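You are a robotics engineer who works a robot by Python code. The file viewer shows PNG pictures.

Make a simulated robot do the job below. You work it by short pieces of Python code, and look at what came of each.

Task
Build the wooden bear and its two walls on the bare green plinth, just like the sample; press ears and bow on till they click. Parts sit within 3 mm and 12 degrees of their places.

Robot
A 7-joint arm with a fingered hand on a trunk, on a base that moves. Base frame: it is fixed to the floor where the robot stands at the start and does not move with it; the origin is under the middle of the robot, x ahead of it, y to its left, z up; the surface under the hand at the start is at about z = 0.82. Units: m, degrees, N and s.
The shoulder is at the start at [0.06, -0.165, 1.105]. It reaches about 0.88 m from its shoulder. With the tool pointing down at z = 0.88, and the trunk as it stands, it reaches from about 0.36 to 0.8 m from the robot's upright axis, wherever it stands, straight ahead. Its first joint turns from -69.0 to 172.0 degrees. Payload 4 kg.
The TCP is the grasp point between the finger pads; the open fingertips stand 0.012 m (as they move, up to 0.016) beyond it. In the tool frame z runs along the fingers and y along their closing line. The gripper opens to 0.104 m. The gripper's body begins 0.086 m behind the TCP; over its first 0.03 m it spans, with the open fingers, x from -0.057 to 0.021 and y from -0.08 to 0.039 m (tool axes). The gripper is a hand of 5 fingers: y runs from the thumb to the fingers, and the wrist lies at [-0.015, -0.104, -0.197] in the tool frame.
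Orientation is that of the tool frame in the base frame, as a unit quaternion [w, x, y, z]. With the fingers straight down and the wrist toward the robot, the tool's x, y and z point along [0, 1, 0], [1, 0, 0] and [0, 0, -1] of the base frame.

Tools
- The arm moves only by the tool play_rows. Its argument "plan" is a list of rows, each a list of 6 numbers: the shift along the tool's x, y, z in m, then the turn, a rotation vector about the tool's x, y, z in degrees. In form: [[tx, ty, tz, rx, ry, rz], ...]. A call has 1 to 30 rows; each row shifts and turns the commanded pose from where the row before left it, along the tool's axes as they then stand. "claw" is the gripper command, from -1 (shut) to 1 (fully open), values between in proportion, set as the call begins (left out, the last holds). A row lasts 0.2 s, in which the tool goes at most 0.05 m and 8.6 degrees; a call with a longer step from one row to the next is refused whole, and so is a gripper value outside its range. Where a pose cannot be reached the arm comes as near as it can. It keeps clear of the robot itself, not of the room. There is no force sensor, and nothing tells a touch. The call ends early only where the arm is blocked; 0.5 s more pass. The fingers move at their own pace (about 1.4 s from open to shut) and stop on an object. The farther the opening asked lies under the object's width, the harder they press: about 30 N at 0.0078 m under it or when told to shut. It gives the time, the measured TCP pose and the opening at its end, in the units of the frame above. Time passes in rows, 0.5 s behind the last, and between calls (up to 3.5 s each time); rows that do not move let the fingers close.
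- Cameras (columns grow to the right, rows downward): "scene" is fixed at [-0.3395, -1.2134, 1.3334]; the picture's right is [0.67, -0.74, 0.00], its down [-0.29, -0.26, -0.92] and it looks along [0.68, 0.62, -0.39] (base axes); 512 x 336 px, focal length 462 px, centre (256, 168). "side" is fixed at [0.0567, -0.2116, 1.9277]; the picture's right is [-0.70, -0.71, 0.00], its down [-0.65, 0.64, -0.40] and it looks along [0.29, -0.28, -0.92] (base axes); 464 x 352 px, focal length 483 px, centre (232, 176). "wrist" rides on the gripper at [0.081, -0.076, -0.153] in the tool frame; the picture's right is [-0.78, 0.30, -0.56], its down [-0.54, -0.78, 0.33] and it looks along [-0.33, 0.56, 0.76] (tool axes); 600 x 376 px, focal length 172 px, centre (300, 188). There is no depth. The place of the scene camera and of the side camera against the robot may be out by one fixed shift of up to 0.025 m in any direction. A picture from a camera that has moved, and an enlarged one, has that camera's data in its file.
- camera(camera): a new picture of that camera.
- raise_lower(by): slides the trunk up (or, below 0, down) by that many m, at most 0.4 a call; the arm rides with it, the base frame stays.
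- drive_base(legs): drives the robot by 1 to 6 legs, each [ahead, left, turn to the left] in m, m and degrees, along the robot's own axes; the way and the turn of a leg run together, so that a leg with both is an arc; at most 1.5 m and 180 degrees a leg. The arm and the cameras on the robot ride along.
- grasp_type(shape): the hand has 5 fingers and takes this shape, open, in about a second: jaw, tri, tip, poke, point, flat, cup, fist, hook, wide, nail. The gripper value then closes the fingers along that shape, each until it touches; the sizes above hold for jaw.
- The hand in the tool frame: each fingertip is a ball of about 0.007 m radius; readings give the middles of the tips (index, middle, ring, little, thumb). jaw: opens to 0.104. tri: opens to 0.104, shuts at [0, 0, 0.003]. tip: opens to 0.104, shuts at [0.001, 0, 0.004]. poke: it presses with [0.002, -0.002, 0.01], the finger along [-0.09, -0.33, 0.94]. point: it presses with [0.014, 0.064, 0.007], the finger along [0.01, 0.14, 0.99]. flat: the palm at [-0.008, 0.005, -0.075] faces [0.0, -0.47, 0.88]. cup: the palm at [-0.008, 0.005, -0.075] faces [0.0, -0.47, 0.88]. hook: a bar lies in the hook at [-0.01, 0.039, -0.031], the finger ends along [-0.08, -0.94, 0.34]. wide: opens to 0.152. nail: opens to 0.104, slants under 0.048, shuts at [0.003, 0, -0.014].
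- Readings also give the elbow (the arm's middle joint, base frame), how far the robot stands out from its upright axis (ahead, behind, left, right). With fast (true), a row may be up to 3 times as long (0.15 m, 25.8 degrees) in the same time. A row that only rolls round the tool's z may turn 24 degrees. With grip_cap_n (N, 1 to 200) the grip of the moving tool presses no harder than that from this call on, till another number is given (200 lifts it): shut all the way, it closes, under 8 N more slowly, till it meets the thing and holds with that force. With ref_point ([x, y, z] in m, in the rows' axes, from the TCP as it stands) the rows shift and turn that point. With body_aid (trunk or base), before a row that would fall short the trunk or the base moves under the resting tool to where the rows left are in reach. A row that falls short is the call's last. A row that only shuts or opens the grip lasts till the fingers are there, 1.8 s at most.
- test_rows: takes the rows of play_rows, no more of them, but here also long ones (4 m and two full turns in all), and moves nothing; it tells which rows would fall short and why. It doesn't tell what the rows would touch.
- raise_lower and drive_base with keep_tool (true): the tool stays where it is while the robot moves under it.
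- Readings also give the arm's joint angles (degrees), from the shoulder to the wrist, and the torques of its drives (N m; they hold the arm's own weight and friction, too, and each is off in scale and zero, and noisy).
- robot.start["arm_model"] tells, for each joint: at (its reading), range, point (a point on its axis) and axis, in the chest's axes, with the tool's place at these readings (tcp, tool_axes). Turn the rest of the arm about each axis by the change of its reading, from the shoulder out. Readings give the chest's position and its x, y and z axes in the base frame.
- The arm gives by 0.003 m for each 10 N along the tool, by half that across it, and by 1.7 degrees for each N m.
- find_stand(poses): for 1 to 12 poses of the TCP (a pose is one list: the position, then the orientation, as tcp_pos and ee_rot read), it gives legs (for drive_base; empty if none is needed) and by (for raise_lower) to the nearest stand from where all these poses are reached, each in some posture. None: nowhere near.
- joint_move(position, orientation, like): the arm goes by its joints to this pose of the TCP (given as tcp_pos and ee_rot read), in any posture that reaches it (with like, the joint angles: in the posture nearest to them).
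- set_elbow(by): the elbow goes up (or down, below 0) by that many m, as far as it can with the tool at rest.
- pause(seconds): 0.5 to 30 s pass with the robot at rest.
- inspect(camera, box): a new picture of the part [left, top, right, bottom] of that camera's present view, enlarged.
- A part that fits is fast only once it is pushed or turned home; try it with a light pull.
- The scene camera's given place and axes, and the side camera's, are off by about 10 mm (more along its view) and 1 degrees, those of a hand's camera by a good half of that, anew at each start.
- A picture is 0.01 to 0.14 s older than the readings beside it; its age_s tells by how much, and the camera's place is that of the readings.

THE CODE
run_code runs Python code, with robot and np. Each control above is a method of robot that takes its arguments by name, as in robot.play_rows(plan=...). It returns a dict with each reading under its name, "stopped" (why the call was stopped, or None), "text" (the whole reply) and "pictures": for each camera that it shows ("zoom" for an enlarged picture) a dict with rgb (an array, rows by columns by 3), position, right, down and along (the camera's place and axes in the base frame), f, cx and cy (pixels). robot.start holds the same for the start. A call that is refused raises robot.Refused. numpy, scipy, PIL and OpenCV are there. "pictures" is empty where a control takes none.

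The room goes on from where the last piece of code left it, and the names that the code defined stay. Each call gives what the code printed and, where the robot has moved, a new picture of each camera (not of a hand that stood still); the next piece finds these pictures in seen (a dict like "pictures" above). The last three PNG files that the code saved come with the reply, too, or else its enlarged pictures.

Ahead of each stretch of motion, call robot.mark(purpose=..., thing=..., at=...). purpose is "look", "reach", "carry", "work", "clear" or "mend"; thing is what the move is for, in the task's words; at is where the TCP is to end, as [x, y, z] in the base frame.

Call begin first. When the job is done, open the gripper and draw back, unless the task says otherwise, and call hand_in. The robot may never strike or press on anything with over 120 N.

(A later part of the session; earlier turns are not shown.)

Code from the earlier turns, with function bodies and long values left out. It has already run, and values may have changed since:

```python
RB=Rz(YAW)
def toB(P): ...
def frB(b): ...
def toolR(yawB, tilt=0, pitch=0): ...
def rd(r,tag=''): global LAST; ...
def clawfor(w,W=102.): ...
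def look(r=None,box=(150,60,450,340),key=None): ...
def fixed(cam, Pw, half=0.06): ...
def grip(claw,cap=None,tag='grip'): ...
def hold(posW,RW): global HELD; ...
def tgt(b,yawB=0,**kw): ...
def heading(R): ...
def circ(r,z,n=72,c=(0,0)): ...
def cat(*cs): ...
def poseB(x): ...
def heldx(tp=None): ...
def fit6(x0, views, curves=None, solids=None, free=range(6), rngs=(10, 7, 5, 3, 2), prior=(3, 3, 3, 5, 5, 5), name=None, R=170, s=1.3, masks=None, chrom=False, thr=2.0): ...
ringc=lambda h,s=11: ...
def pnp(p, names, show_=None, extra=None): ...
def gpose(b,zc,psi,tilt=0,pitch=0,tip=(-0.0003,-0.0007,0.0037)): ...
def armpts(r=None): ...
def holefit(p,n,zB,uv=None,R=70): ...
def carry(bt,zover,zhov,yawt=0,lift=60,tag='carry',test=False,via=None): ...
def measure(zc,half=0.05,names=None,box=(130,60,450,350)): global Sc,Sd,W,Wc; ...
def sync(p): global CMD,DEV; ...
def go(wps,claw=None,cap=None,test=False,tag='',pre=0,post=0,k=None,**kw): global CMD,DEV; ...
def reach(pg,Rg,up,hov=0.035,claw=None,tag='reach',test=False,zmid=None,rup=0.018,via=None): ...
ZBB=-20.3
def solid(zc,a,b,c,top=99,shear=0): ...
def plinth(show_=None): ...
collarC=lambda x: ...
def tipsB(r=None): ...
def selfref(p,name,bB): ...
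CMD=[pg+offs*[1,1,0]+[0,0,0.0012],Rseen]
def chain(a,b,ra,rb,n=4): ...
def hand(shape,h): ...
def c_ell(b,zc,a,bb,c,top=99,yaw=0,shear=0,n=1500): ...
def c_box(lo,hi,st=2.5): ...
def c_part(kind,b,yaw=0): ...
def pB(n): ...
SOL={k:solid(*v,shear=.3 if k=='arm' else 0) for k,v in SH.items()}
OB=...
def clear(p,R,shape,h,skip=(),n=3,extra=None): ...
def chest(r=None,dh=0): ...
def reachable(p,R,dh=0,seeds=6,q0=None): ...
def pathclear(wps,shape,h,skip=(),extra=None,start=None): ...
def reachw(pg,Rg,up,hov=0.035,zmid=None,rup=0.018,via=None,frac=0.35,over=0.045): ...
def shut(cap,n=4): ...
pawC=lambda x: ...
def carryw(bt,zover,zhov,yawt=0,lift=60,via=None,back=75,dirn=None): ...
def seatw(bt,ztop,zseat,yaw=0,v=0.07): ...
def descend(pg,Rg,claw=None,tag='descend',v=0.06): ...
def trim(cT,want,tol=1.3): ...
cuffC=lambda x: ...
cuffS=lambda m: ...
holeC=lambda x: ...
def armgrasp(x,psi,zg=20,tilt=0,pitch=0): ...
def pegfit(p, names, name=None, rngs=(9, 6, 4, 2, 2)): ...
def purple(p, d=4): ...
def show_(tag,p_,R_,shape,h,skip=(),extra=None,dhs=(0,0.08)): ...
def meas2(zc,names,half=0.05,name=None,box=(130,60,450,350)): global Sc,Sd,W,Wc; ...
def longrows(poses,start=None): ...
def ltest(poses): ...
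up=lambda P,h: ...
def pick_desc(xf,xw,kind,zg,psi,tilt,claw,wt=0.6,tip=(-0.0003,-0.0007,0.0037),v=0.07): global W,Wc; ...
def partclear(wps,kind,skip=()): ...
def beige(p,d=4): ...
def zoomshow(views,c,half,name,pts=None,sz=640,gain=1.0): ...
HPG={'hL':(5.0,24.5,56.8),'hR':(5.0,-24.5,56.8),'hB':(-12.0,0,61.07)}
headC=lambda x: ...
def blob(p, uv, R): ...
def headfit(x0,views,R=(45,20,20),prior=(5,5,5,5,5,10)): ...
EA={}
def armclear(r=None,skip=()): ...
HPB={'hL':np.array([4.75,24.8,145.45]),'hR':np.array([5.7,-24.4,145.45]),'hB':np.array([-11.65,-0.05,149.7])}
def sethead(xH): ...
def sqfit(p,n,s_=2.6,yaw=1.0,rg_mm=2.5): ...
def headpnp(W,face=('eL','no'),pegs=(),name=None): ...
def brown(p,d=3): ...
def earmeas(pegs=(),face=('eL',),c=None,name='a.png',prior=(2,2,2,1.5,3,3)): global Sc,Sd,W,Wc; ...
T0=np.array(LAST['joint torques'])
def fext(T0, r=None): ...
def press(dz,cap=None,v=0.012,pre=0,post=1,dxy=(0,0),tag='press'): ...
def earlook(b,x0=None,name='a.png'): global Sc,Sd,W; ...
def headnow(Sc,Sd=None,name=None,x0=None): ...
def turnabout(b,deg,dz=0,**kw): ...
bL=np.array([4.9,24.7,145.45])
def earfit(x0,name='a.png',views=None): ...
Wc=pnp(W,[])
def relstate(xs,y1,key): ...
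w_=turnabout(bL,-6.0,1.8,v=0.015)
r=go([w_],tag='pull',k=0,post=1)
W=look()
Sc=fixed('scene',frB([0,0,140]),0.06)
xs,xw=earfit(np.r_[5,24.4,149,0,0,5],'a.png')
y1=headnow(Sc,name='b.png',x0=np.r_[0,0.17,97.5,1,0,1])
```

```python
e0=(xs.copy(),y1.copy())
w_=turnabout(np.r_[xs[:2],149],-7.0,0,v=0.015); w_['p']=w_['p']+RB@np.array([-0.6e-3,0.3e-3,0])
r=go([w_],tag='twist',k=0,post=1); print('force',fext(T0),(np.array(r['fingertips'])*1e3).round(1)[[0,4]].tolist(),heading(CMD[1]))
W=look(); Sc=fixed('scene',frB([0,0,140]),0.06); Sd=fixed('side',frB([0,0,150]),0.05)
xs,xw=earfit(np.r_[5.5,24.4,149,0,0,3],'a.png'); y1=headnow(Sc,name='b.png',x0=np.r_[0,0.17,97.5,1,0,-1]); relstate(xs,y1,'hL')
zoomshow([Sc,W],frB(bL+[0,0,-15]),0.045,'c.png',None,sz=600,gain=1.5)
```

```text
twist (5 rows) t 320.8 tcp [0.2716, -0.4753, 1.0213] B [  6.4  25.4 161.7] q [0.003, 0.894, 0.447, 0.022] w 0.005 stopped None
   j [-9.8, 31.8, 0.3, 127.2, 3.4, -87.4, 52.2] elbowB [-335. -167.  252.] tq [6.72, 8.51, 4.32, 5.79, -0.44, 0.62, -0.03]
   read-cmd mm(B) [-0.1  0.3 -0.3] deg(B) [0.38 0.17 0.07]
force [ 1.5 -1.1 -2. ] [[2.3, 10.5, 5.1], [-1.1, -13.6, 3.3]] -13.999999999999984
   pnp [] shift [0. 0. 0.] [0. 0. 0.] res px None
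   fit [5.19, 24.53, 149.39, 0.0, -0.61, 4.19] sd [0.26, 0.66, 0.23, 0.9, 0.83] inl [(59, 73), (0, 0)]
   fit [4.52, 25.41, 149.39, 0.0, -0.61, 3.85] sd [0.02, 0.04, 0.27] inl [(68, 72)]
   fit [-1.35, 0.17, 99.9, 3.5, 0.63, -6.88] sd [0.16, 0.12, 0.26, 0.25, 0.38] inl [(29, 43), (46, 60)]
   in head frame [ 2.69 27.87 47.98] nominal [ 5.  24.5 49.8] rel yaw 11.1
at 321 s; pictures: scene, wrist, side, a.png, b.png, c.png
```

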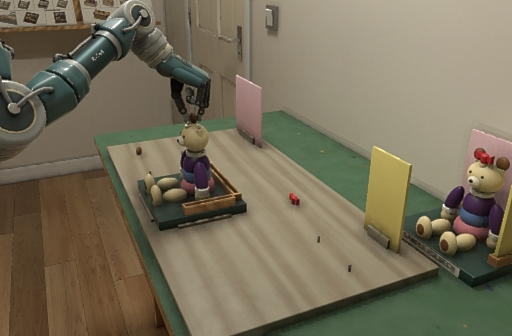

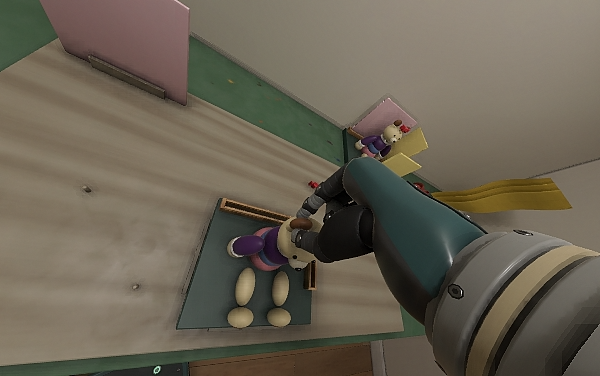

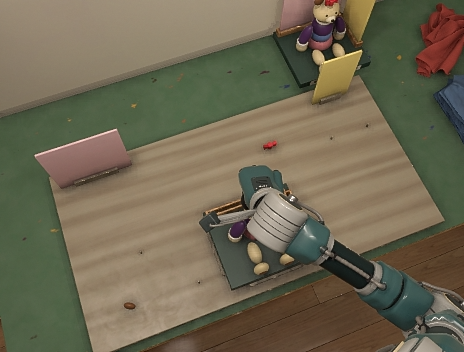

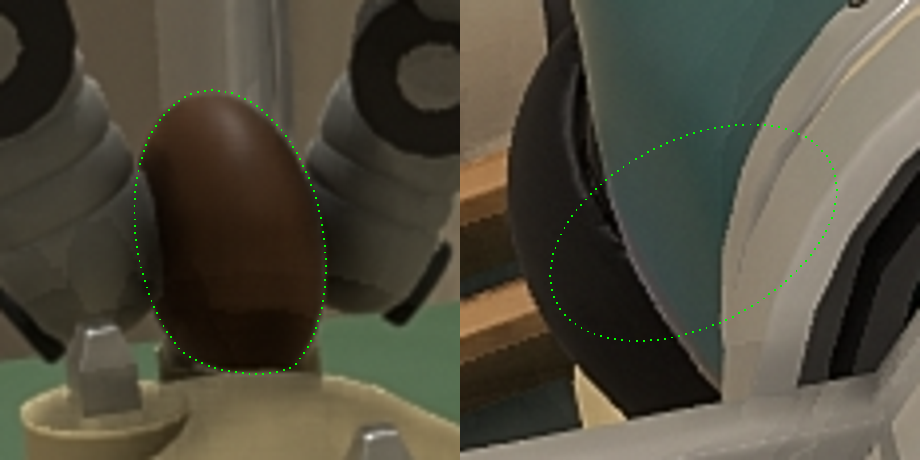

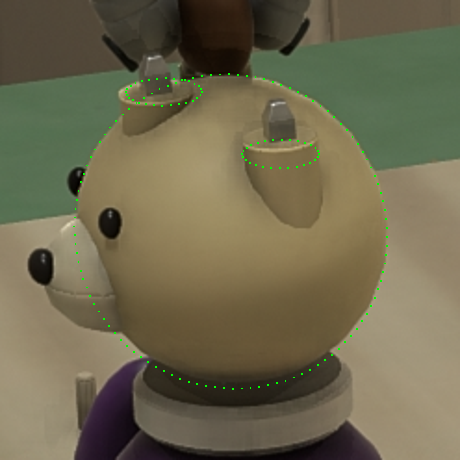

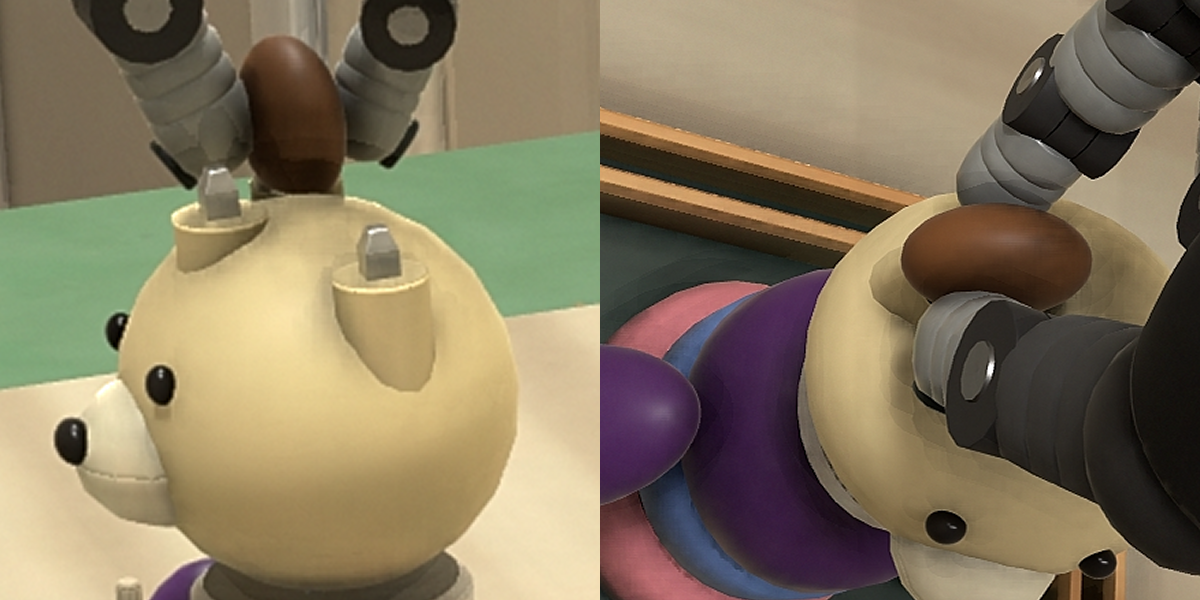

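```python
w_=turnabout(np.r_[5.2,24.5,149],4.0,-4.0,v=0.015)
r=go([w_],tag='set down',k=0)
robot.mark(purpose='clear',thing='ear',at=(CMD[0]+[0,0,0.04]).round(4).tolist())
r=grip(clawfor(30))
W=look(); Sc=fixed('scene',frB([0,0,140]),0.06); Sd=fixed('side',frB([0,0,150]),0.05)
xs,xw=earfit(np.r_[5.5,24.4,145.5,0,0,5],'a.png'); y1=headnow(Sc,name='b.png',x0=np.r_[0,0.17,95.6,0.5,0,-2]); relstate(xs,y1,'hL')
OB['EarL']=c_part('ear',[5,24.5,145.45],5)
xg=EA['ear2']; pg,Rg=gpose(xg,ZBB+12.3,xg[5],0,tip=(0.0003,-0.0005,0.0035))
wps=[dict(p=CMD[0]+[0,0,0.036],r=0.012),dict(p=frB([-15,110,190]),R=toolR(-15),r=0.06),dict(p=pg+[0,0,0.085],R=Rg,r=0.04),dict(p=pg+[0,0,0.035],v=0.1)]
pathclear(wps,'tip',23); r=go(wps,test=True); print(reachable(pg,Rg))
```

```text
set down (3 rows) t 321.8 tcp [0.2717, -0.476, 1.017] B [  6.7  24.8 157.4] q [0.005, 0.879, 0.477, 0.021] w 0.0053 stopped None
   j [-11.2, 33.2, 1.0, 126.8, 6.0, -83.9, 49.7] elbowB [-341. -173.  259.] tq [5.61, 9.09, 4.71, 5.68, -0.4, 0.67, -0.11]
   read-cmd mm(B) [ 0.4 -0.3 -0.6] deg(B) [ 0.07  0.03 -0.09]
grip t 323.5 tcp [0.2717, -0.4758, 1.0172] B [  6.7  25.  157.6] q [0.005, 0.879, 0.477, 0.022] w 0.0328 stopped None
   j [-11.2, 33.2, 1.0, 126.8, 6.0, -83.9, 49.8] elbowB [-341. -173.  259.] tq [5.67, 8.97, 4.98, 5.26, -0.51, 0.5, -0.14]
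   read-cmd mm(B) [ 0.3 -0.2 -0.4] deg(B) [ 0.16 -0.04 -0.09]
   tips [[1.0, 23.2, 4.2], [-7.9, -3.8, -48.7], [-24.9, -8.2, -57.8], [-37.1, -7.5, -62.3], [0.4, -23.8, 1.5]]
   pnp [] shift [0. 0. 0.] [0. 0. 0.] res px None
   fit [6.17, 24.5, 145.36, 0.0, 0.07, 5.59] sd [0.21, 0.62, 0.22, 0.52, 0.44] inl [(75, 77), (0, 0)]
   fit [5.77, 24.62, 145.36, 0.0, 0.07, 5.35] sd [0.03, 0.04, 0.29] inl [(88, 90)]
   fit [0.49, 0.17, 95.67, 0.75, -0.55, -1.53] sd [0.15, 0.1, 0.16, 0.22, 0.38] inl [(43, 52), (41, 78)]
   in head frame [ 5.48 25.13 49.31] nominal [ 5.  24.5 49.8] rel yaw 7.1
   path [('EarL', (6.3, np.float64(0.0))), ('Head', (7.0, np.float64(0.0))), ('ear2', (25.2, np.float64(13.0))), ('pC', (36.3, np.float64(0.0))), ('board', (39.5, np.float64(13.0)))]
13 rows: every row is in reach
([16.0, 1.0, -47.0, 78.0, -25.0, -94.0, 97.0], np.float64(0.1), 21, [-286.0, 64.0, 218.0])
at 324 s; pictures: scene, wrist, side, a.png, b.png
```

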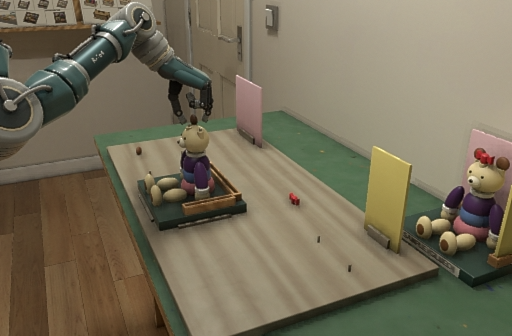

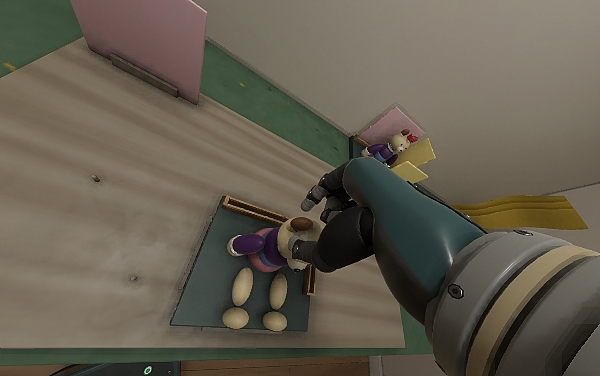

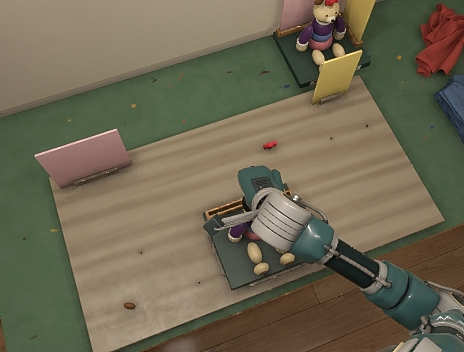

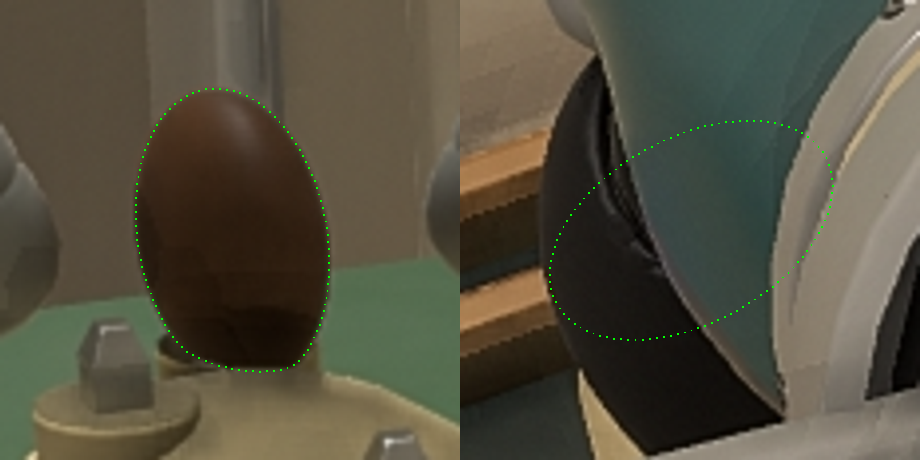

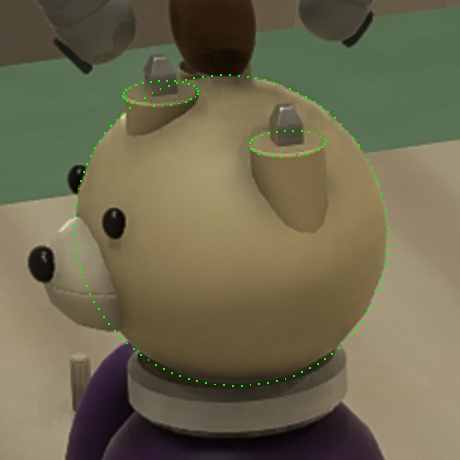

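```python
robot.mark(purpose='reach',thing='ear',at=pg.round(4).tolist())
r=go(wps,tag='to ear2'); armclear()
W=look(); Wc=pnp(W,[]); sync(Wc)
xw=fit6(xg,[Wc],solids=[SOL['ear']],free=[0,1],name='a.png')
Sc=fixed('scene',frB([0,0,140]),0.06); Sd=fixed('side',frB([0,0,140]),0.06)
hc2=lambda x:cat(circ(6.9,49.8,28,(5,-24.5)),circ(6.9,54.07,28,(-12,0)))
xH=fit6(np.r_[0.3,0.17,95.6,0,0,-1.5],[Sc,Sd],solids=[SOL['head']],curves=hc2,name='b.png',prior=(1,1,1,1,1,3),rngs=(5,3,2,2))
xe=fit6(np.r_[5.8,24.5,145.4,0,0,5.4],[Sc,Sd],solids=[SOL['ear']],free=[0,1,2,4,5],name='c.png',prior=(2,2,2,1,2,5),rngs=(5,3,2,2)); relstate(xe,xH,'hL')
```

```text
to ear2 (13 rows) t 326.6 tcp [0.3199, -0.1743, 0.8897] B [-66.6 321.4  30.1] q [-0.001, 0.947, 0.32, -0.001] w 0.0328 stopped None
   j [14.9, -0.4, -43.9, 85.0, -27.1, -98.9, 91.9] elbowB [-289.   64.  214.] tq [10.48, -3.66, 2.03, 6.06, -0.67, 0.04, -0.11]
   read-cmd mm(B) [-0.6  0.8 -0.4] deg(B) [0.01 0.16 0.  ]
   arm [(177, 'FootL'), (191, 'FootR'), (191, 'ear2')]
   pnp [] shift [0. 0. 0.] [0. 0. 0.] res px None
   seen-cmd mm(B) [-0.68  0.43  0.02] deg(B) [0.04 0.21 0.07]
   fit [-67.48, 321.74, -20.3, 0.0, 0.0, -29.7] sd [0.03, 0.04] inl [(84, 89)]
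   fit [0.29, 0.18, 95.6, 0.15, -0.08, -2.15] sd [0.1, 0.09, 0.05, 0.14, 0.16, 0.21] inl [(45, 54), (54, 79), (48, 56), (69, 79)]
   fit [5.85, 24.42, 145.56, 0.0, 1.31, 5.26] sd [0.07, 0.05, 0.06, 0.38, 0.33] inl [(85, 90), (84, 90)]
   in head frame [ 4.72 24.57 49.89] nominal [ 5.  24.5 49.8] rel yaw 7.4
at 327 s; pictures: scene, wrist, side, a.png, b.png, c.png
```

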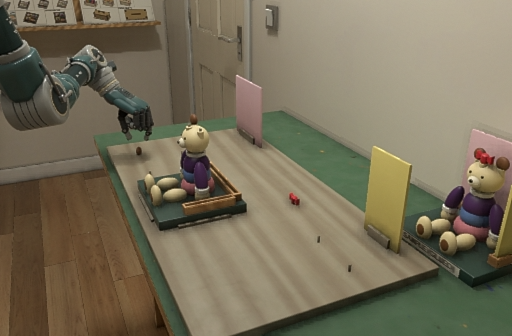

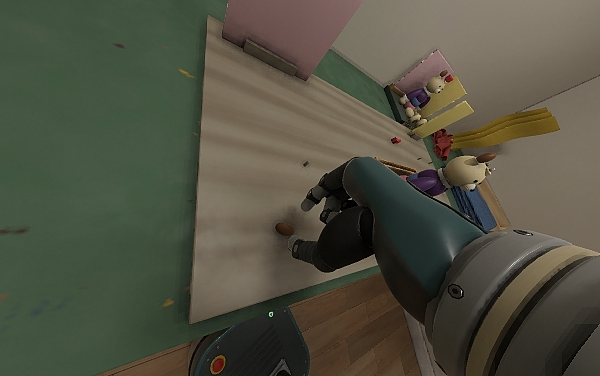

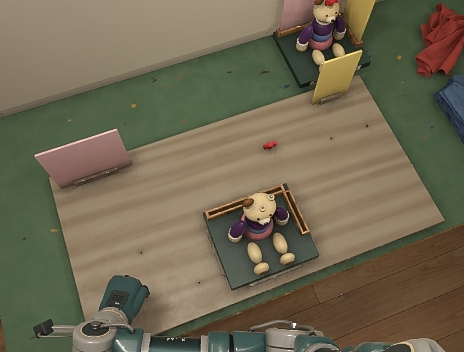

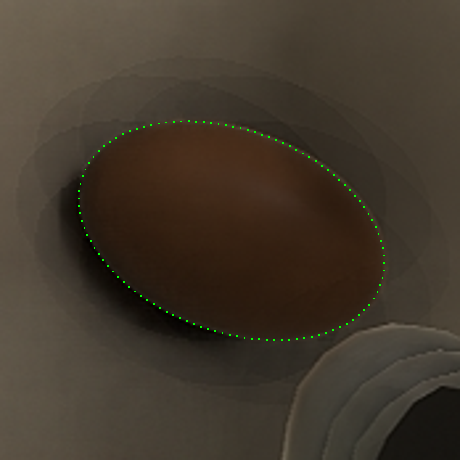

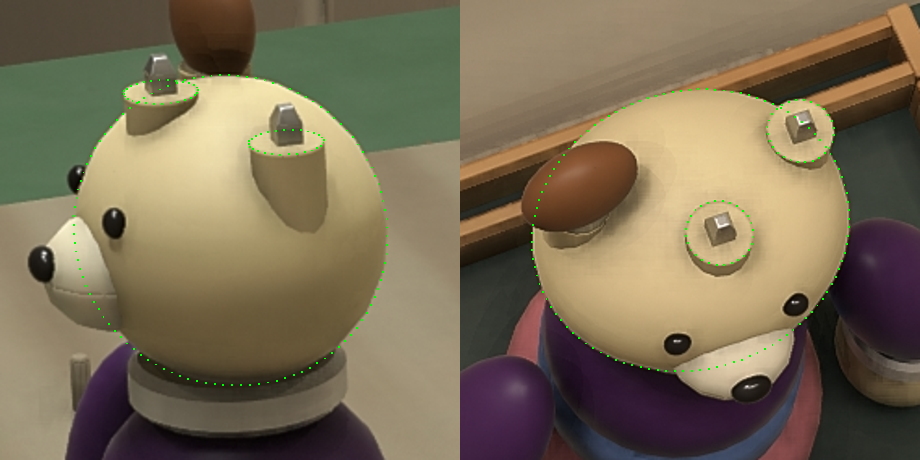

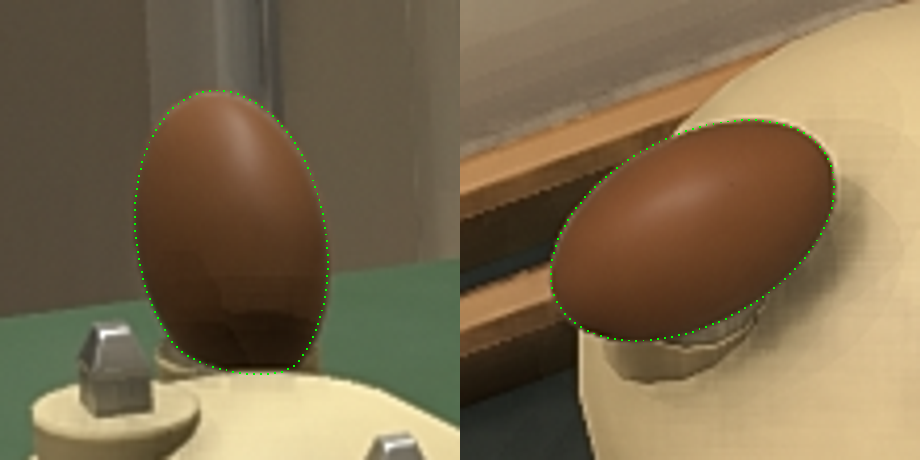

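```python
def updhead(xH):
    t,Rp=poseB(xH)
    for n,q in HPG.items(): HPB[n]=toB(t+Rp@(np.array(q)-[0,0,7])*1e-3)
    sethead(xH); print({n:b.round(2) for n,b in HPB.items()})
updhead(xH)
xg2=xg.copy(); xg2[:2]=0.7*xw[:2]+0.3*xg[:2]
pg,Rg=gpose(xg2,ZBB+12.0,xg[5],0,tip=(0.0005,-0.0007,0.0035))
r=go([dict(p=pg+[0,0,0.009],R=Rg,v=0.055,r=0.004),dict(p=pg,v=0.025)],tag='descend',k=0.6)
W=look(); Wc=pnp(W,[]); sync(Wc)
xw=fit6(xg2,[Wc],solids=[SOL['ear']],free=[0,1],name='a.png',prior=(3,3,1,1,1,1))
cT=CMD[1].T@(frB(xw[:3]+[0,0,9.4])-CMD[0])*1e3; print(cT.round(2),(np.array(r['fingertips'])*1e3).round(1)[[0,4]].tolist(),(tipsB()[[0,4],2]-ZBB).round(1))
if np.abs(cT-[0.5,-0.7,5.5]).max()<2.1:
    r=shut(6,5)
    W=look(); Wc=pnp(W,[]); sync(Wc)
    Sc=fixed('scene',frB(xg[:3]+[0,0,10]),0.05)
    xw=fit6(xw,[Wc],solids=[SOL['ear']],free=[0,1,2,4,5],name='a.png',prior=(3,3,0.5,2,2,5)); print((CMD[1].T@(frB(xw[:3]+[0,0,9.4])-CMD[0])*1e3).round(2))
    xs=fit6(xg,[Sc],solids=[SOL['ear']],free=[0,2,4,5],name='b.png',prior=(3,3,1.5,2,2,5),masks=[brown(Sc,4)])
```

```text
{'hL': array([  6.13,  24.34, 145.47]), 'hR': array([  4.3 , -24.63, 145.34]), 'hB': array([-11.78,   0.48, 149.65])}
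descend (5 rows) t 328.1 tcp [0.3201, -0.1736, 0.8556] B [-66.6 322.1  -4. ] q [-0.001, 0.947, 0.321, -0.002] w 0.0328 stopped None
   j [14.3, -1.1, -43.9, 78.8, -27.6, -93.5, 94.7] elbowB [-297.   69.  213.] tq [10.72, -4.29, 1.76, 5.42, -0.69, -0.01, 0.0]
   read-cmd mm(B) [0.1 1.4 0.8] deg(B) [-0.07  0.25  0.11]
   pnp [] shift [0. 0. 0.] [0. 0. 0.] res px None
   seen-cmd mm(B) [0.11 1.08 0.82] deg(B) [-0.07  0.21  0.15]
   fit [-66.96, 322.36, -20.3, 0.0, 0.0, -29.7] sd [0.03, 0.05] inl [(70, 90)]
[ 0.31 -0.53  6.92] [[1.0, 23.2, 4.2], [0.4, -23.8, 1.5]] [12.1 14.9]
shut t 330.4 tcp [0.3204, -0.1738, 0.8556] B [-66.3 322.1  -4. ] q [-0.002, 0.947, 0.32, -0.001] w 0.0057 stopped None
   j [14.4, -1.1, -43.9, 78.8, -27.6, -93.4, 94.7] elbowB [-297.   69.  213.] tq [10.2, -3.99, 1.78, 5.25, -0.55, -0.13, -0.15]
   read-cmd mm(B) [0.3 0.2 0. ] deg(B) [ 0.16  0.02 -0.15]
   tips [[2.4, 9.9, 5.9], [-8.2, -1.8, -57.1], [-0.2, -12.8, 2.7]]
   pnp [] shift [0. 0. 0.] [0. 0. 0.] res px None
   seen-cmd mm(B) [ 0.35 -0.02 -0.05] deg(B) [ 0.08 -0.02 -0.07]
   fit [-67.82, 321.78, -21.55, 0.0, 1.78, -27.27] sd [0.11, 0.34, 0.5, 0.71, 0.48] inl [(56, 72)]
[-0.79 -1.29  8.13]
   fit [-67.2, 321.08, -20.31, 0.0, 1.45, -23.33] sd [0.17, 0.08, 0.87, 1.16] inl [(79, 87)]
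at 330 s; pictures: scene, wrist, side, a.png, b.png
```

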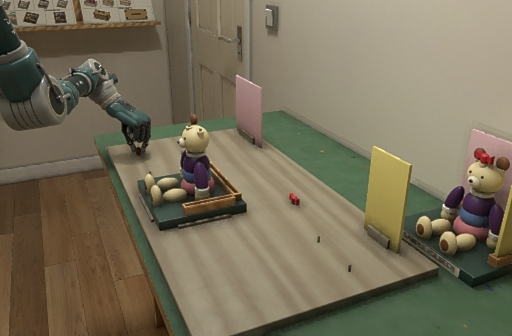

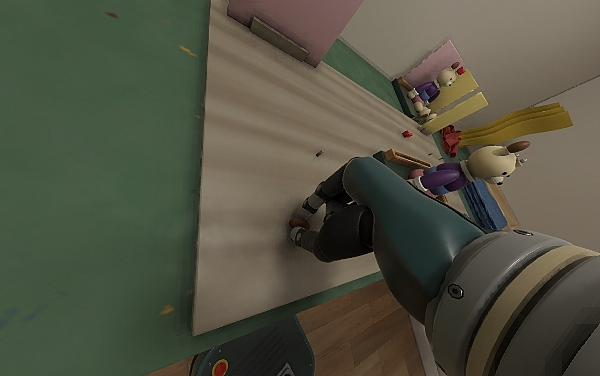

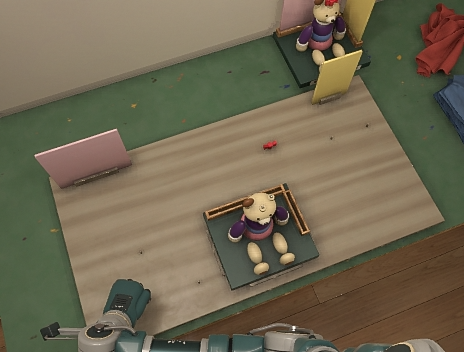

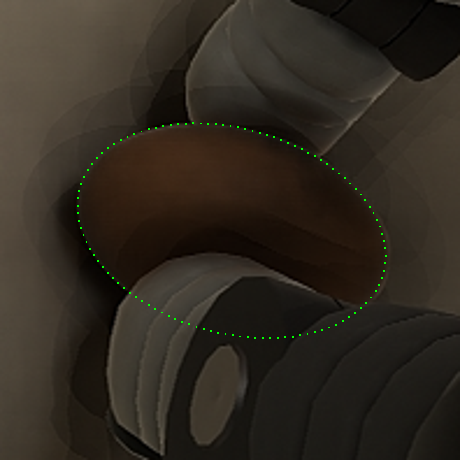

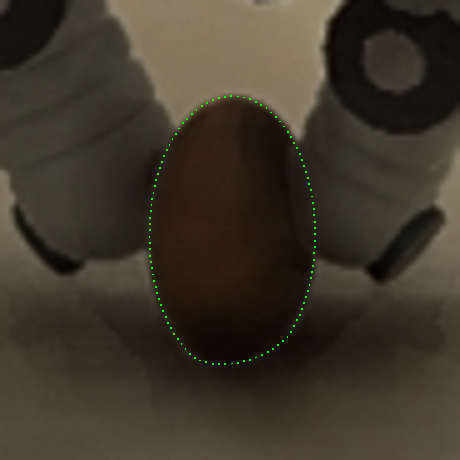

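```python
xw[:3]=toB(CMD[0]+CMD[1]@np.array([-0.3,-1.5,7.2])*1e-3)-[0,0,9.4]; xw[3:5]=[0,1]; xw[5]=-26.5; hold(*poseB(xw)); OB.pop('ear2',None)
bR=HPB['hR']; yR=xH[5]-2.5
wps=[dict(p=CMD[0]+[0,0,0.006],v=0.035,r=0.002),dict(p=CMD[0]+[0,0,0.05],r=0.04),tgt([-50,170,170],-18,r=0.08),tgt([-12,25,192],-7,r=0.03),tgt([*bR[:2],180],yR,r=0.01,v=0.14),tgt([*bR[:2],160.5],yR,v=0.06)]
pathclear(wps,'tip',13); partclear(wps,'ear'); r=go(wps,test=True)
robot.mark(purpose='carry',thing='ear',at=tgt(bR,yR)['p'].round(4).tolist())
def earmeas(face=('eL',),pegs=(),name='a.png',prior=(2,2,2,1,3,4)):
    global W,Wc,Sc,Sd
    W=look(); Wc=headpnp(W,face,pegs,'b.png'); sync(Wc); xh=heldx(); print('   held',xh.round(2))
    Sc=fixed('scene',frB([0,0,150]),0.06); Sd=fixed('side',frB([0,0,150]),0.05)
    return fit6(xh,[Wc,Sc],solids=[SOL['ear']],name=name,free=[0,1,2,4,5],prior=prior,masks=[brown(Wc,10),brown(Sc,4)],rngs=(10,8,6,4,3,2,2))
if 'every row' in r['text']:
    r=go(wps,tag='carry ear2',post=1)
    x=earmeas(('eL',),('hB',)); zoomshow([Sc,Sd,W],frB(bR+[0,0,12]),0.035,'c.png',sz=520,gain=1.3)
```

```text
path [('board', (4.9, np.float64(0.0))), ('Head', (14.0, np.float64(15.0))), ('EarL', (27.1, np.float64(11.2))), ('pC', (49.8, np.float64(15.0))), ('body', (70.3, np.float64(15.0)))]
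   part [('Head', (7.8, 15.0)), ('EarL', (22.4, 11.4)), ('pC', (43.0, 15.0))]
15 rows: every row is in reach
carry ear2 (16 rows) t 333.8 tcp [0.2494, -0.5213, 1.0378] B [  3.9 -25.6 178.2] q [0.006, 0.871, 0.492, 0.009] w 0.0063 stopped None
   j [-19.5, 47.8, 7.3, 129.0, 17.8, -79.5, 55.0] elbowB [-333. -244.  320.] tq [4.49, 10.94, 6.21, 4.31, -0.62, 0.44, -0.07]
   read-cmd mm(B) [-1.7 -1.   1.1] deg(B) [ 0.09 -0.43 -0.35]
   pnp ['HeL', 'HhB'] shift [ 0.24  0.16 -0.11] [ 0.03 -0.01  0.06] res px 0.51
   res {'HeL': [-0.2, -0.5], 'HhB': [0.2, 0.5]}
   seen-cmd mm(B) [-1.93 -0.11  1.14] deg(B) [ 0.08 -0.43 -0.28]
   held [ 2.4900e+00 -2.4710e+01  1.6163e+02  8.0000e-02 -4.3000e-01 -4.9300e+00]
   fit [2.49, -25.01, 160.5, 0.08, 1.24, -4.78] sd [0.08, 0.05, 0.07, 0.37, 0.44] inl [(54, 62), (37, 66)]
at 334 s; pictures: scene, wrist, side, b.png, a.png, c.png
```

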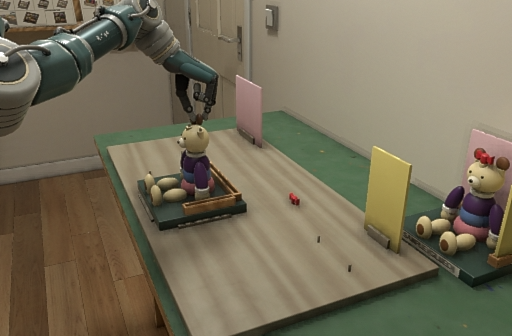

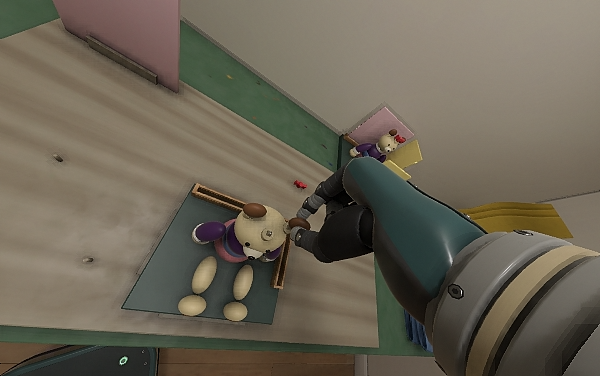

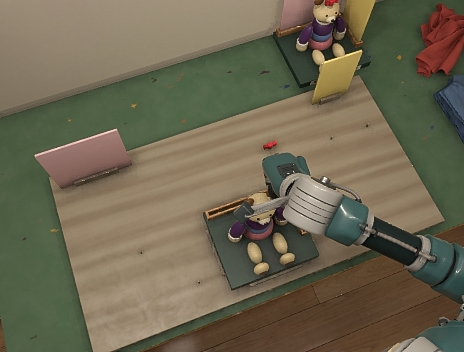

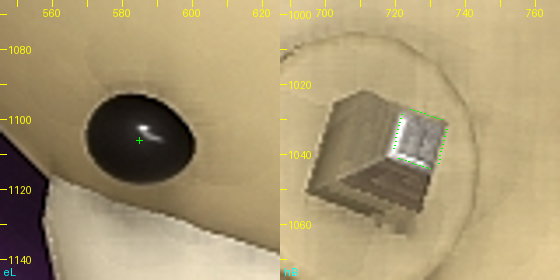

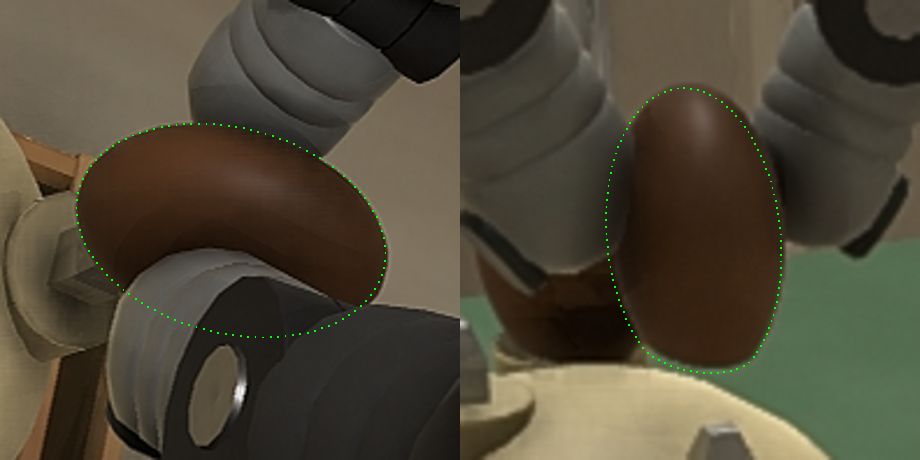

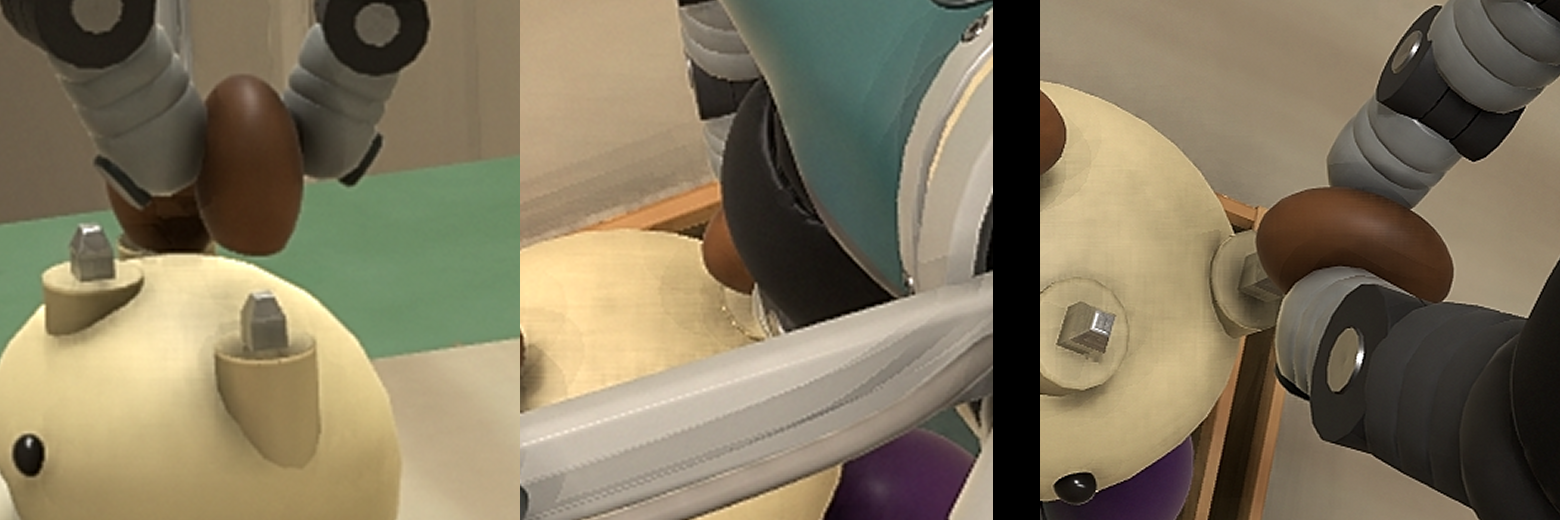

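```python
x=x+[0.2,0,0.3,-0.08,0,0]; hold(*poseB(x))
r=go([tgt([*bR[:2],155.0],yR,v=0.03)],tag='centre')
x=earmeas(('eL',),('hB',))
xs=fit6(x,[Sc,Sd],solids=[SOL['ear']],free=[0,1,2,4],prior=(2,1,3,1.5,2,6),masks=[brown(Sc,4),brown(Sd,4)],rngs=(8,6,4,3,2,2),name='c.png')
```

```text
centre (2 rows) t 334.4 tcp [0.2495, -0.52, 1.032] B [  3.5 -24.4 172.4] q [0.013, 0.87, 0.492, 0.015] w 0.0063 stopped None
   j [-20.7, 47.0, 7.1, 128.8, 15.8, -77.6, 55.2] elbowB [-338. -244.  318.] tq [4.29, 10.58, 5.91, 4.04, -0.58, 0.44, -0.07]
   read-cmd mm(B) [-1.4 -0.  -0. ] deg(B) [ 0.06  0.18 -0.15]
   pnp ['HeL', 'HhB'] shift [-0.06 -0.    0.33] [ 0.01 -0.    0.04] res px 0.32
   res {'HeL': [-0.3, -0.2], 'HhB': [0.3, 0.2]}
   seen-cmd mm(B) [-1.73 -0.61  0.35] deg(B) [ 0.05  0.16 -0.09]
   held [ 2.5200e+00 -2.5220e+01  1.5535e+02  5.0000e-02  1.6000e-01 -4.7400e+00]
   fit [3.19, -24.95, 155.73, 0.05, -4.57, -2.56] sd [0.12, 0.08, 0.08, 0.58, 0.59] inl [(55, 64), (37, 46)]
   fit [2.57, -25.39, 155.88, 0.05, 2.28, -2.56] sd [0.13, 0.09, 0.07, 0.67] inl [(66, 73), (18, 18)]
at 334 s; pictures: scene, wrist, side, b.png, a.png, c.png
```

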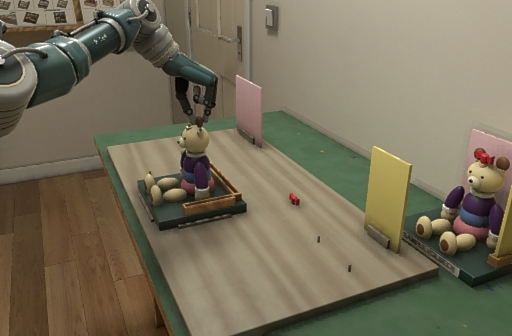

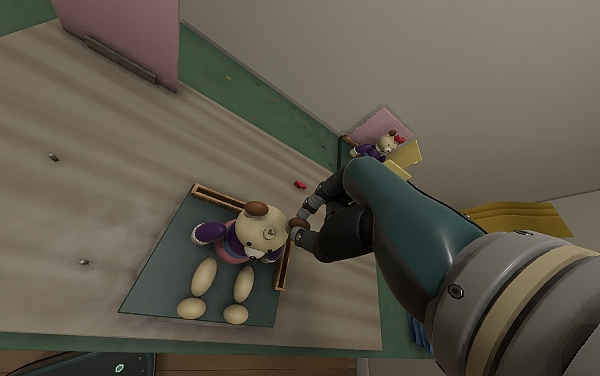

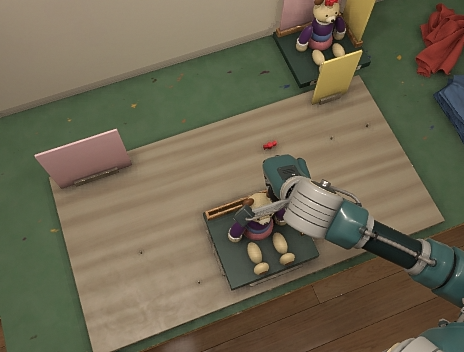

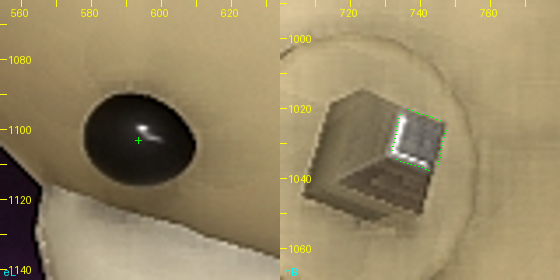

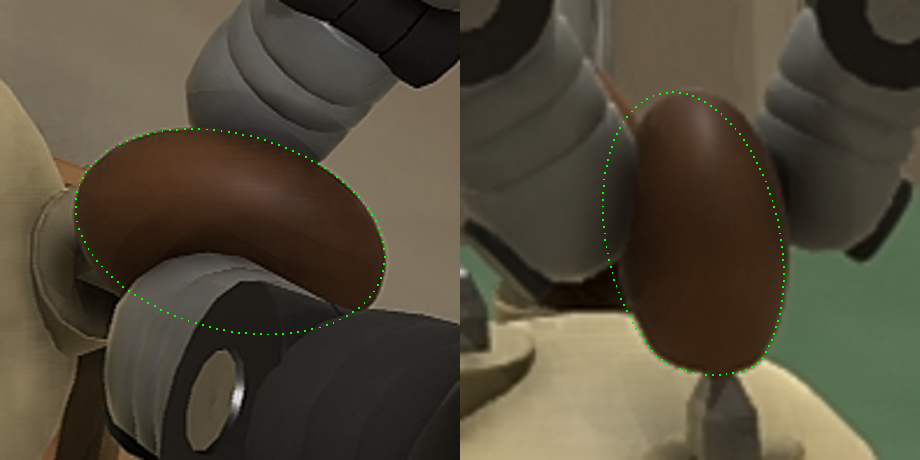

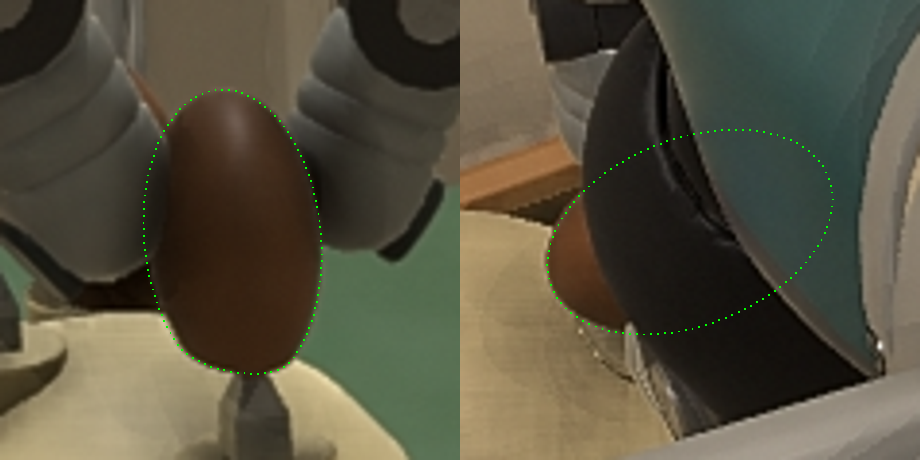

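```python
x=np.array([2.7,-25.3,155.8,0,0.8,-4.0]); hold(*poseB(x))
r=go([tgt([*bR[:2],154.4],yR,v=0.02)],tag='centre',k=0)
W=look(); Wc=headpnp(W,('eL',),('hB',)); sync(Wc); xh=heldx(); print('   held',xh.round(2))
Sc=fixed('scene',frB([0,0,150]),0.06); Sd=fixed('side',frB([0,0,150]),0.05)
xs=fit6(xh,[Sc,Sd],solids=[SOL['ear']],free=[0,1,2,4],prior=(2,1,3,1.5,2,6),masks=[brown(Sc,4),brown(Sd,4)],rngs=(6,4,3,2,2),name='c.png')
```

```text
centre (2 rows) t 335.2 tcp [0.2498, -0.5206, 1.0314] B [  4.  -24.8 171.8] q [0.019, 0.872, 0.489, 0.02] w 0.0063 stopped None
   j [-20.9, 46.2, 6.9, 128.8, 14.1, -76.9, 55.8] elbowB [-343. -241.  313.] tq [4.99, 10.95, 5.83, 4.26, -0.57, 0.38, -0.11]
   read-cmd mm(B) [-0.5 -0.5  0.4] deg(B) [ 0.06 -0.08  0.17]
   pnp ['HeL', 'HhB'] shift [0.64 0.   0.06] [ 0.05 -0.    0.08] res px 0.55
   res {'HeL': [-0.2, -0.6], 'HhB': [0.2, 0.5]}
   seen-cmd mm(B) [ 0.09 -0.06  0.14] deg(B) [ 0.11 -0.21  0.17]
   held [ 4.4600e+00 -2.4660e+01  1.5454e+02  1.1000e-01 -2.1000e-01 -4.4700e+00]
   fit [3.96, -25.11, 153.3, 0.11, 0.38, -4.47] sd [0.1, 0.09, 0.07, 0.54] inl [(71, 75), (16, 17)]
at 335 s; pictures: scene, wrist, side, c.png
```

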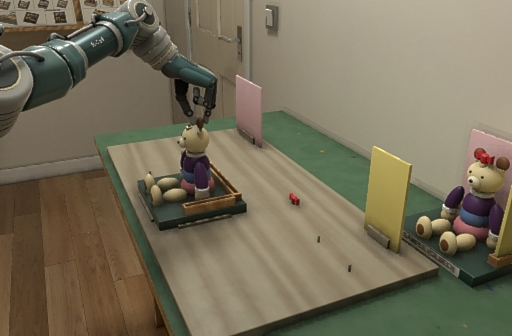

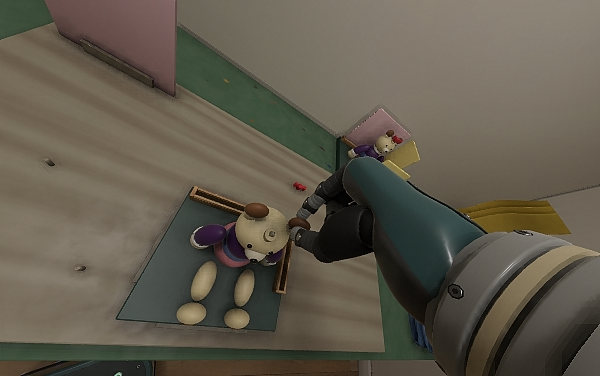

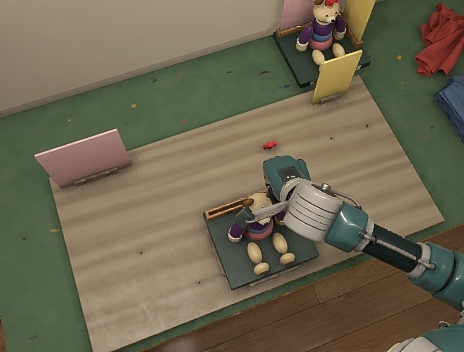

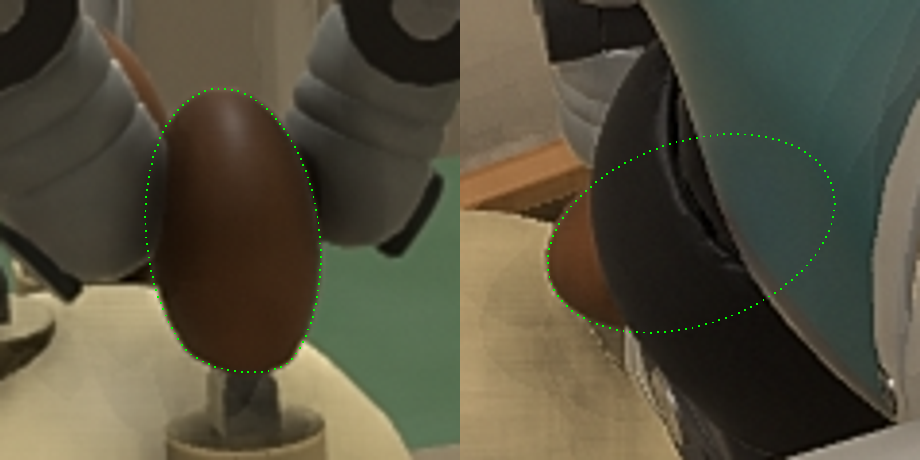

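```python
hold(*poseB(xs)); T0=np.array(LAST['joint torques'])
robot.mark(purpose='work',thing='ear',at=tgt(bR,yR)['p'].round(4).tolist())
r=go([tgt([bR[0]-0.1,bR[1]-0.1,148.5],yR,v=0.012)],tag='thread',k=0); print('force',fext(T0),(np.array(r['fingertips'])*1e3).round(1)[[0,4]].tolist())
def earstate(b,yaw,dz=0,hy=None,name='a.png'):
    global W,Sc,Sd
    W=look(); Sc=fixed('scene',frB([0,0,140]),0.06); Sd=fixed('side',frB([0,0,150]),0.05)
    xs,xw=earfit(np.r_[b+[0,0,dz],0,0,yaw],name); return xs,xw
xs,xw=earstate(bR,yR,3)
```

```text
thread (3 rows) t 336.2 tcp [0.2507, -0.5207, 1.0257] B [  4.8 -24.6 166.1] q [0.024, 0.872, 0.489, 0.022] w 0.0063 stopped None
   j [-21.2, 45.8, 6.5, 128.3, 13.1, -76.0, 55.8] elbowB [-345. -241.  317.] tq [5.02, 10.61, 5.72, 3.99, -0.63, 0.51, -0.16]
   read-cmd mm(B) [ 0.1 -0.6 -0.6] deg(B) [-0.11 -0.08  0.17]
force [-1.2 -0.2  1. ] [[2.4, 9.9, 5.9], [0.5, -13.1, 2.8]]
   pnp [] shift [0. 0. 0.] [0. 0. 0.] res px None
   fit [4.65, -25.44, 148.75, 0.0, 0.05, -5.81] sd [0.08, 0.06, 0.07, 0.45, 0.58] inl [(71, 75), (18, 18)]
   fit [4.11, -25.08, 148.75, 0.0, 0.05, -6.28] sd [0.03, 0.04, 0.41] inl [(59, 62)]
at 336 s; pictures: scene, wrist, side, a.png
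```

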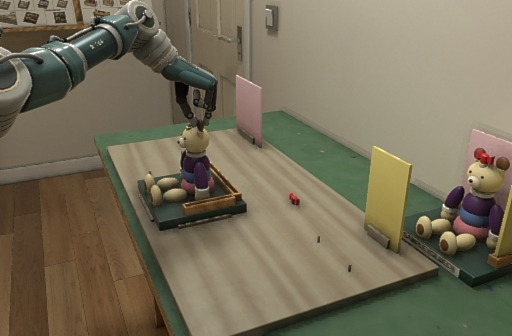

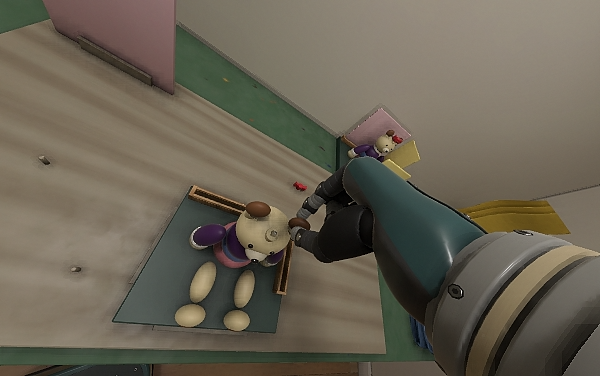

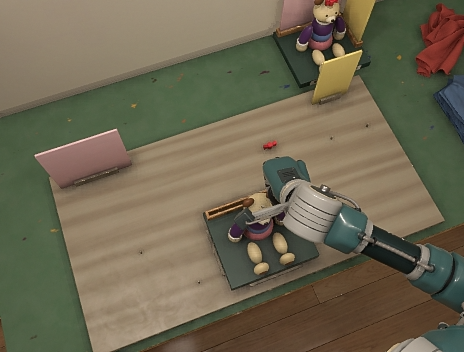

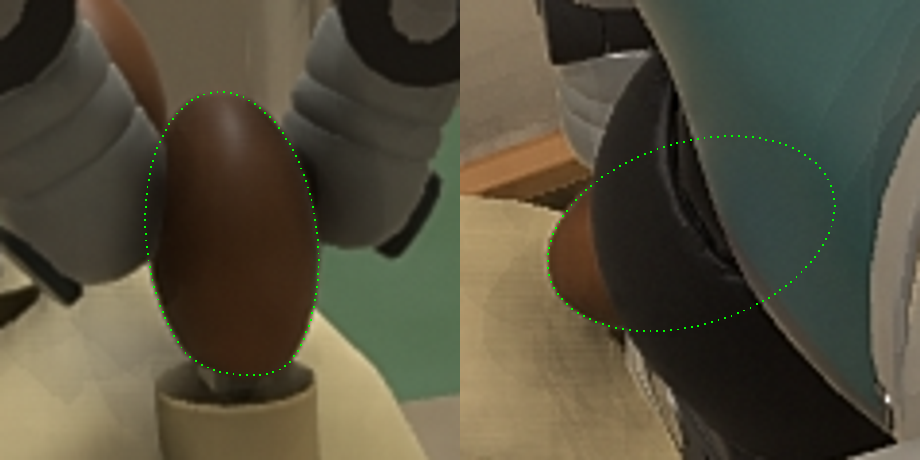

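```python
r=press(3.4+3.0,cap=13,pre=1,dxy=(-0.1,0.2)); print('force',fext(T0),(np.array(r['fingertips'])*1e3).round(1)[[0,4]].tolist())
xs,xw=earstate(bR,-1,0.3)
def headnow2(x0,name='b.png',yfix=0.17):
    hc=lambda x:circ(6.9,54.07,40,(-12,0))
    y=fit6(x0,[Sc],solids=[SOL['head']],curves=hc,free=[0,2,4],rngs=(8,6,4,3,2,2),prior=(1,1,3,1,1,3),name=name)
    # yaw from the nose and eye in the scene picture, and the eyes in the hand picture
    z=headfit(y,[Sc,pnp(W,[])],R=(22,45),prior=(.4,.4,.4,1,1,5)); return y,z
y1,z1=headnow2(xH); relstate(xs,z1,'hR')
```

```text
press (5 rows) t 337.2 tcp [0.2518, -0.5212, 1.023] B [  6.  -24.6 163.4] q [0.024, 0.872, 0.489, 0.022] w 0.0045 stopped None
   j [-21.0, 45.5, 6.0, 127.6, 12.5, -75.2, 55.8] elbowB [-347. -237.  312.] tq [3.41, 10.18, 4.77, 3.62, -0.15, 0.15, -0.13]
   read-cmd mm(B) [ 1.4 -0.8  3.1] deg(B) [-0.11 -0.08  0.17]
force [ 0.8 -0.5  2.9] [[1.5, 9.3, 3.1], [0.5, -13.1, 2.8]]
   pnp [] shift [0. 0. 0.] [0. 0. 0.] res px None
   fit [5.5, -25.58, 144.88, 0.0, 0.34, -8.42] sd [0.09, 0.06, 0.06, 0.51, 0.71] inl [(63, 73), (14, 14)]
   fit [4.85, -26.51, 144.88, 0.0, 0.34, -7.35] sd [0.03, 0.04, 0.47] inl [(50, 58)]
   fit [1.31, 0.18, 95.72, 0.15, -1.5, -2.15] sd [0.19, 0.07, 0.38] inl [(24, 33), (64, 72)]
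   pnp [] shift [0. 0. 0.] [0. 0. 0.] res px None
   face [0.2, 0.16, 96.76, 1.37, -0.56, 1.62] [('scene', 'eR'), ('scene', 'no'), ('wrist', 'eL')] res [0.2 0.8 0.2]
   in head frame [  5.08 -24.73  48.67] nominal [  5.  -24.5  49.8] rel yaw -10.0
at 337 s; pictures: scene, wrist, side, a.png, b.png
```

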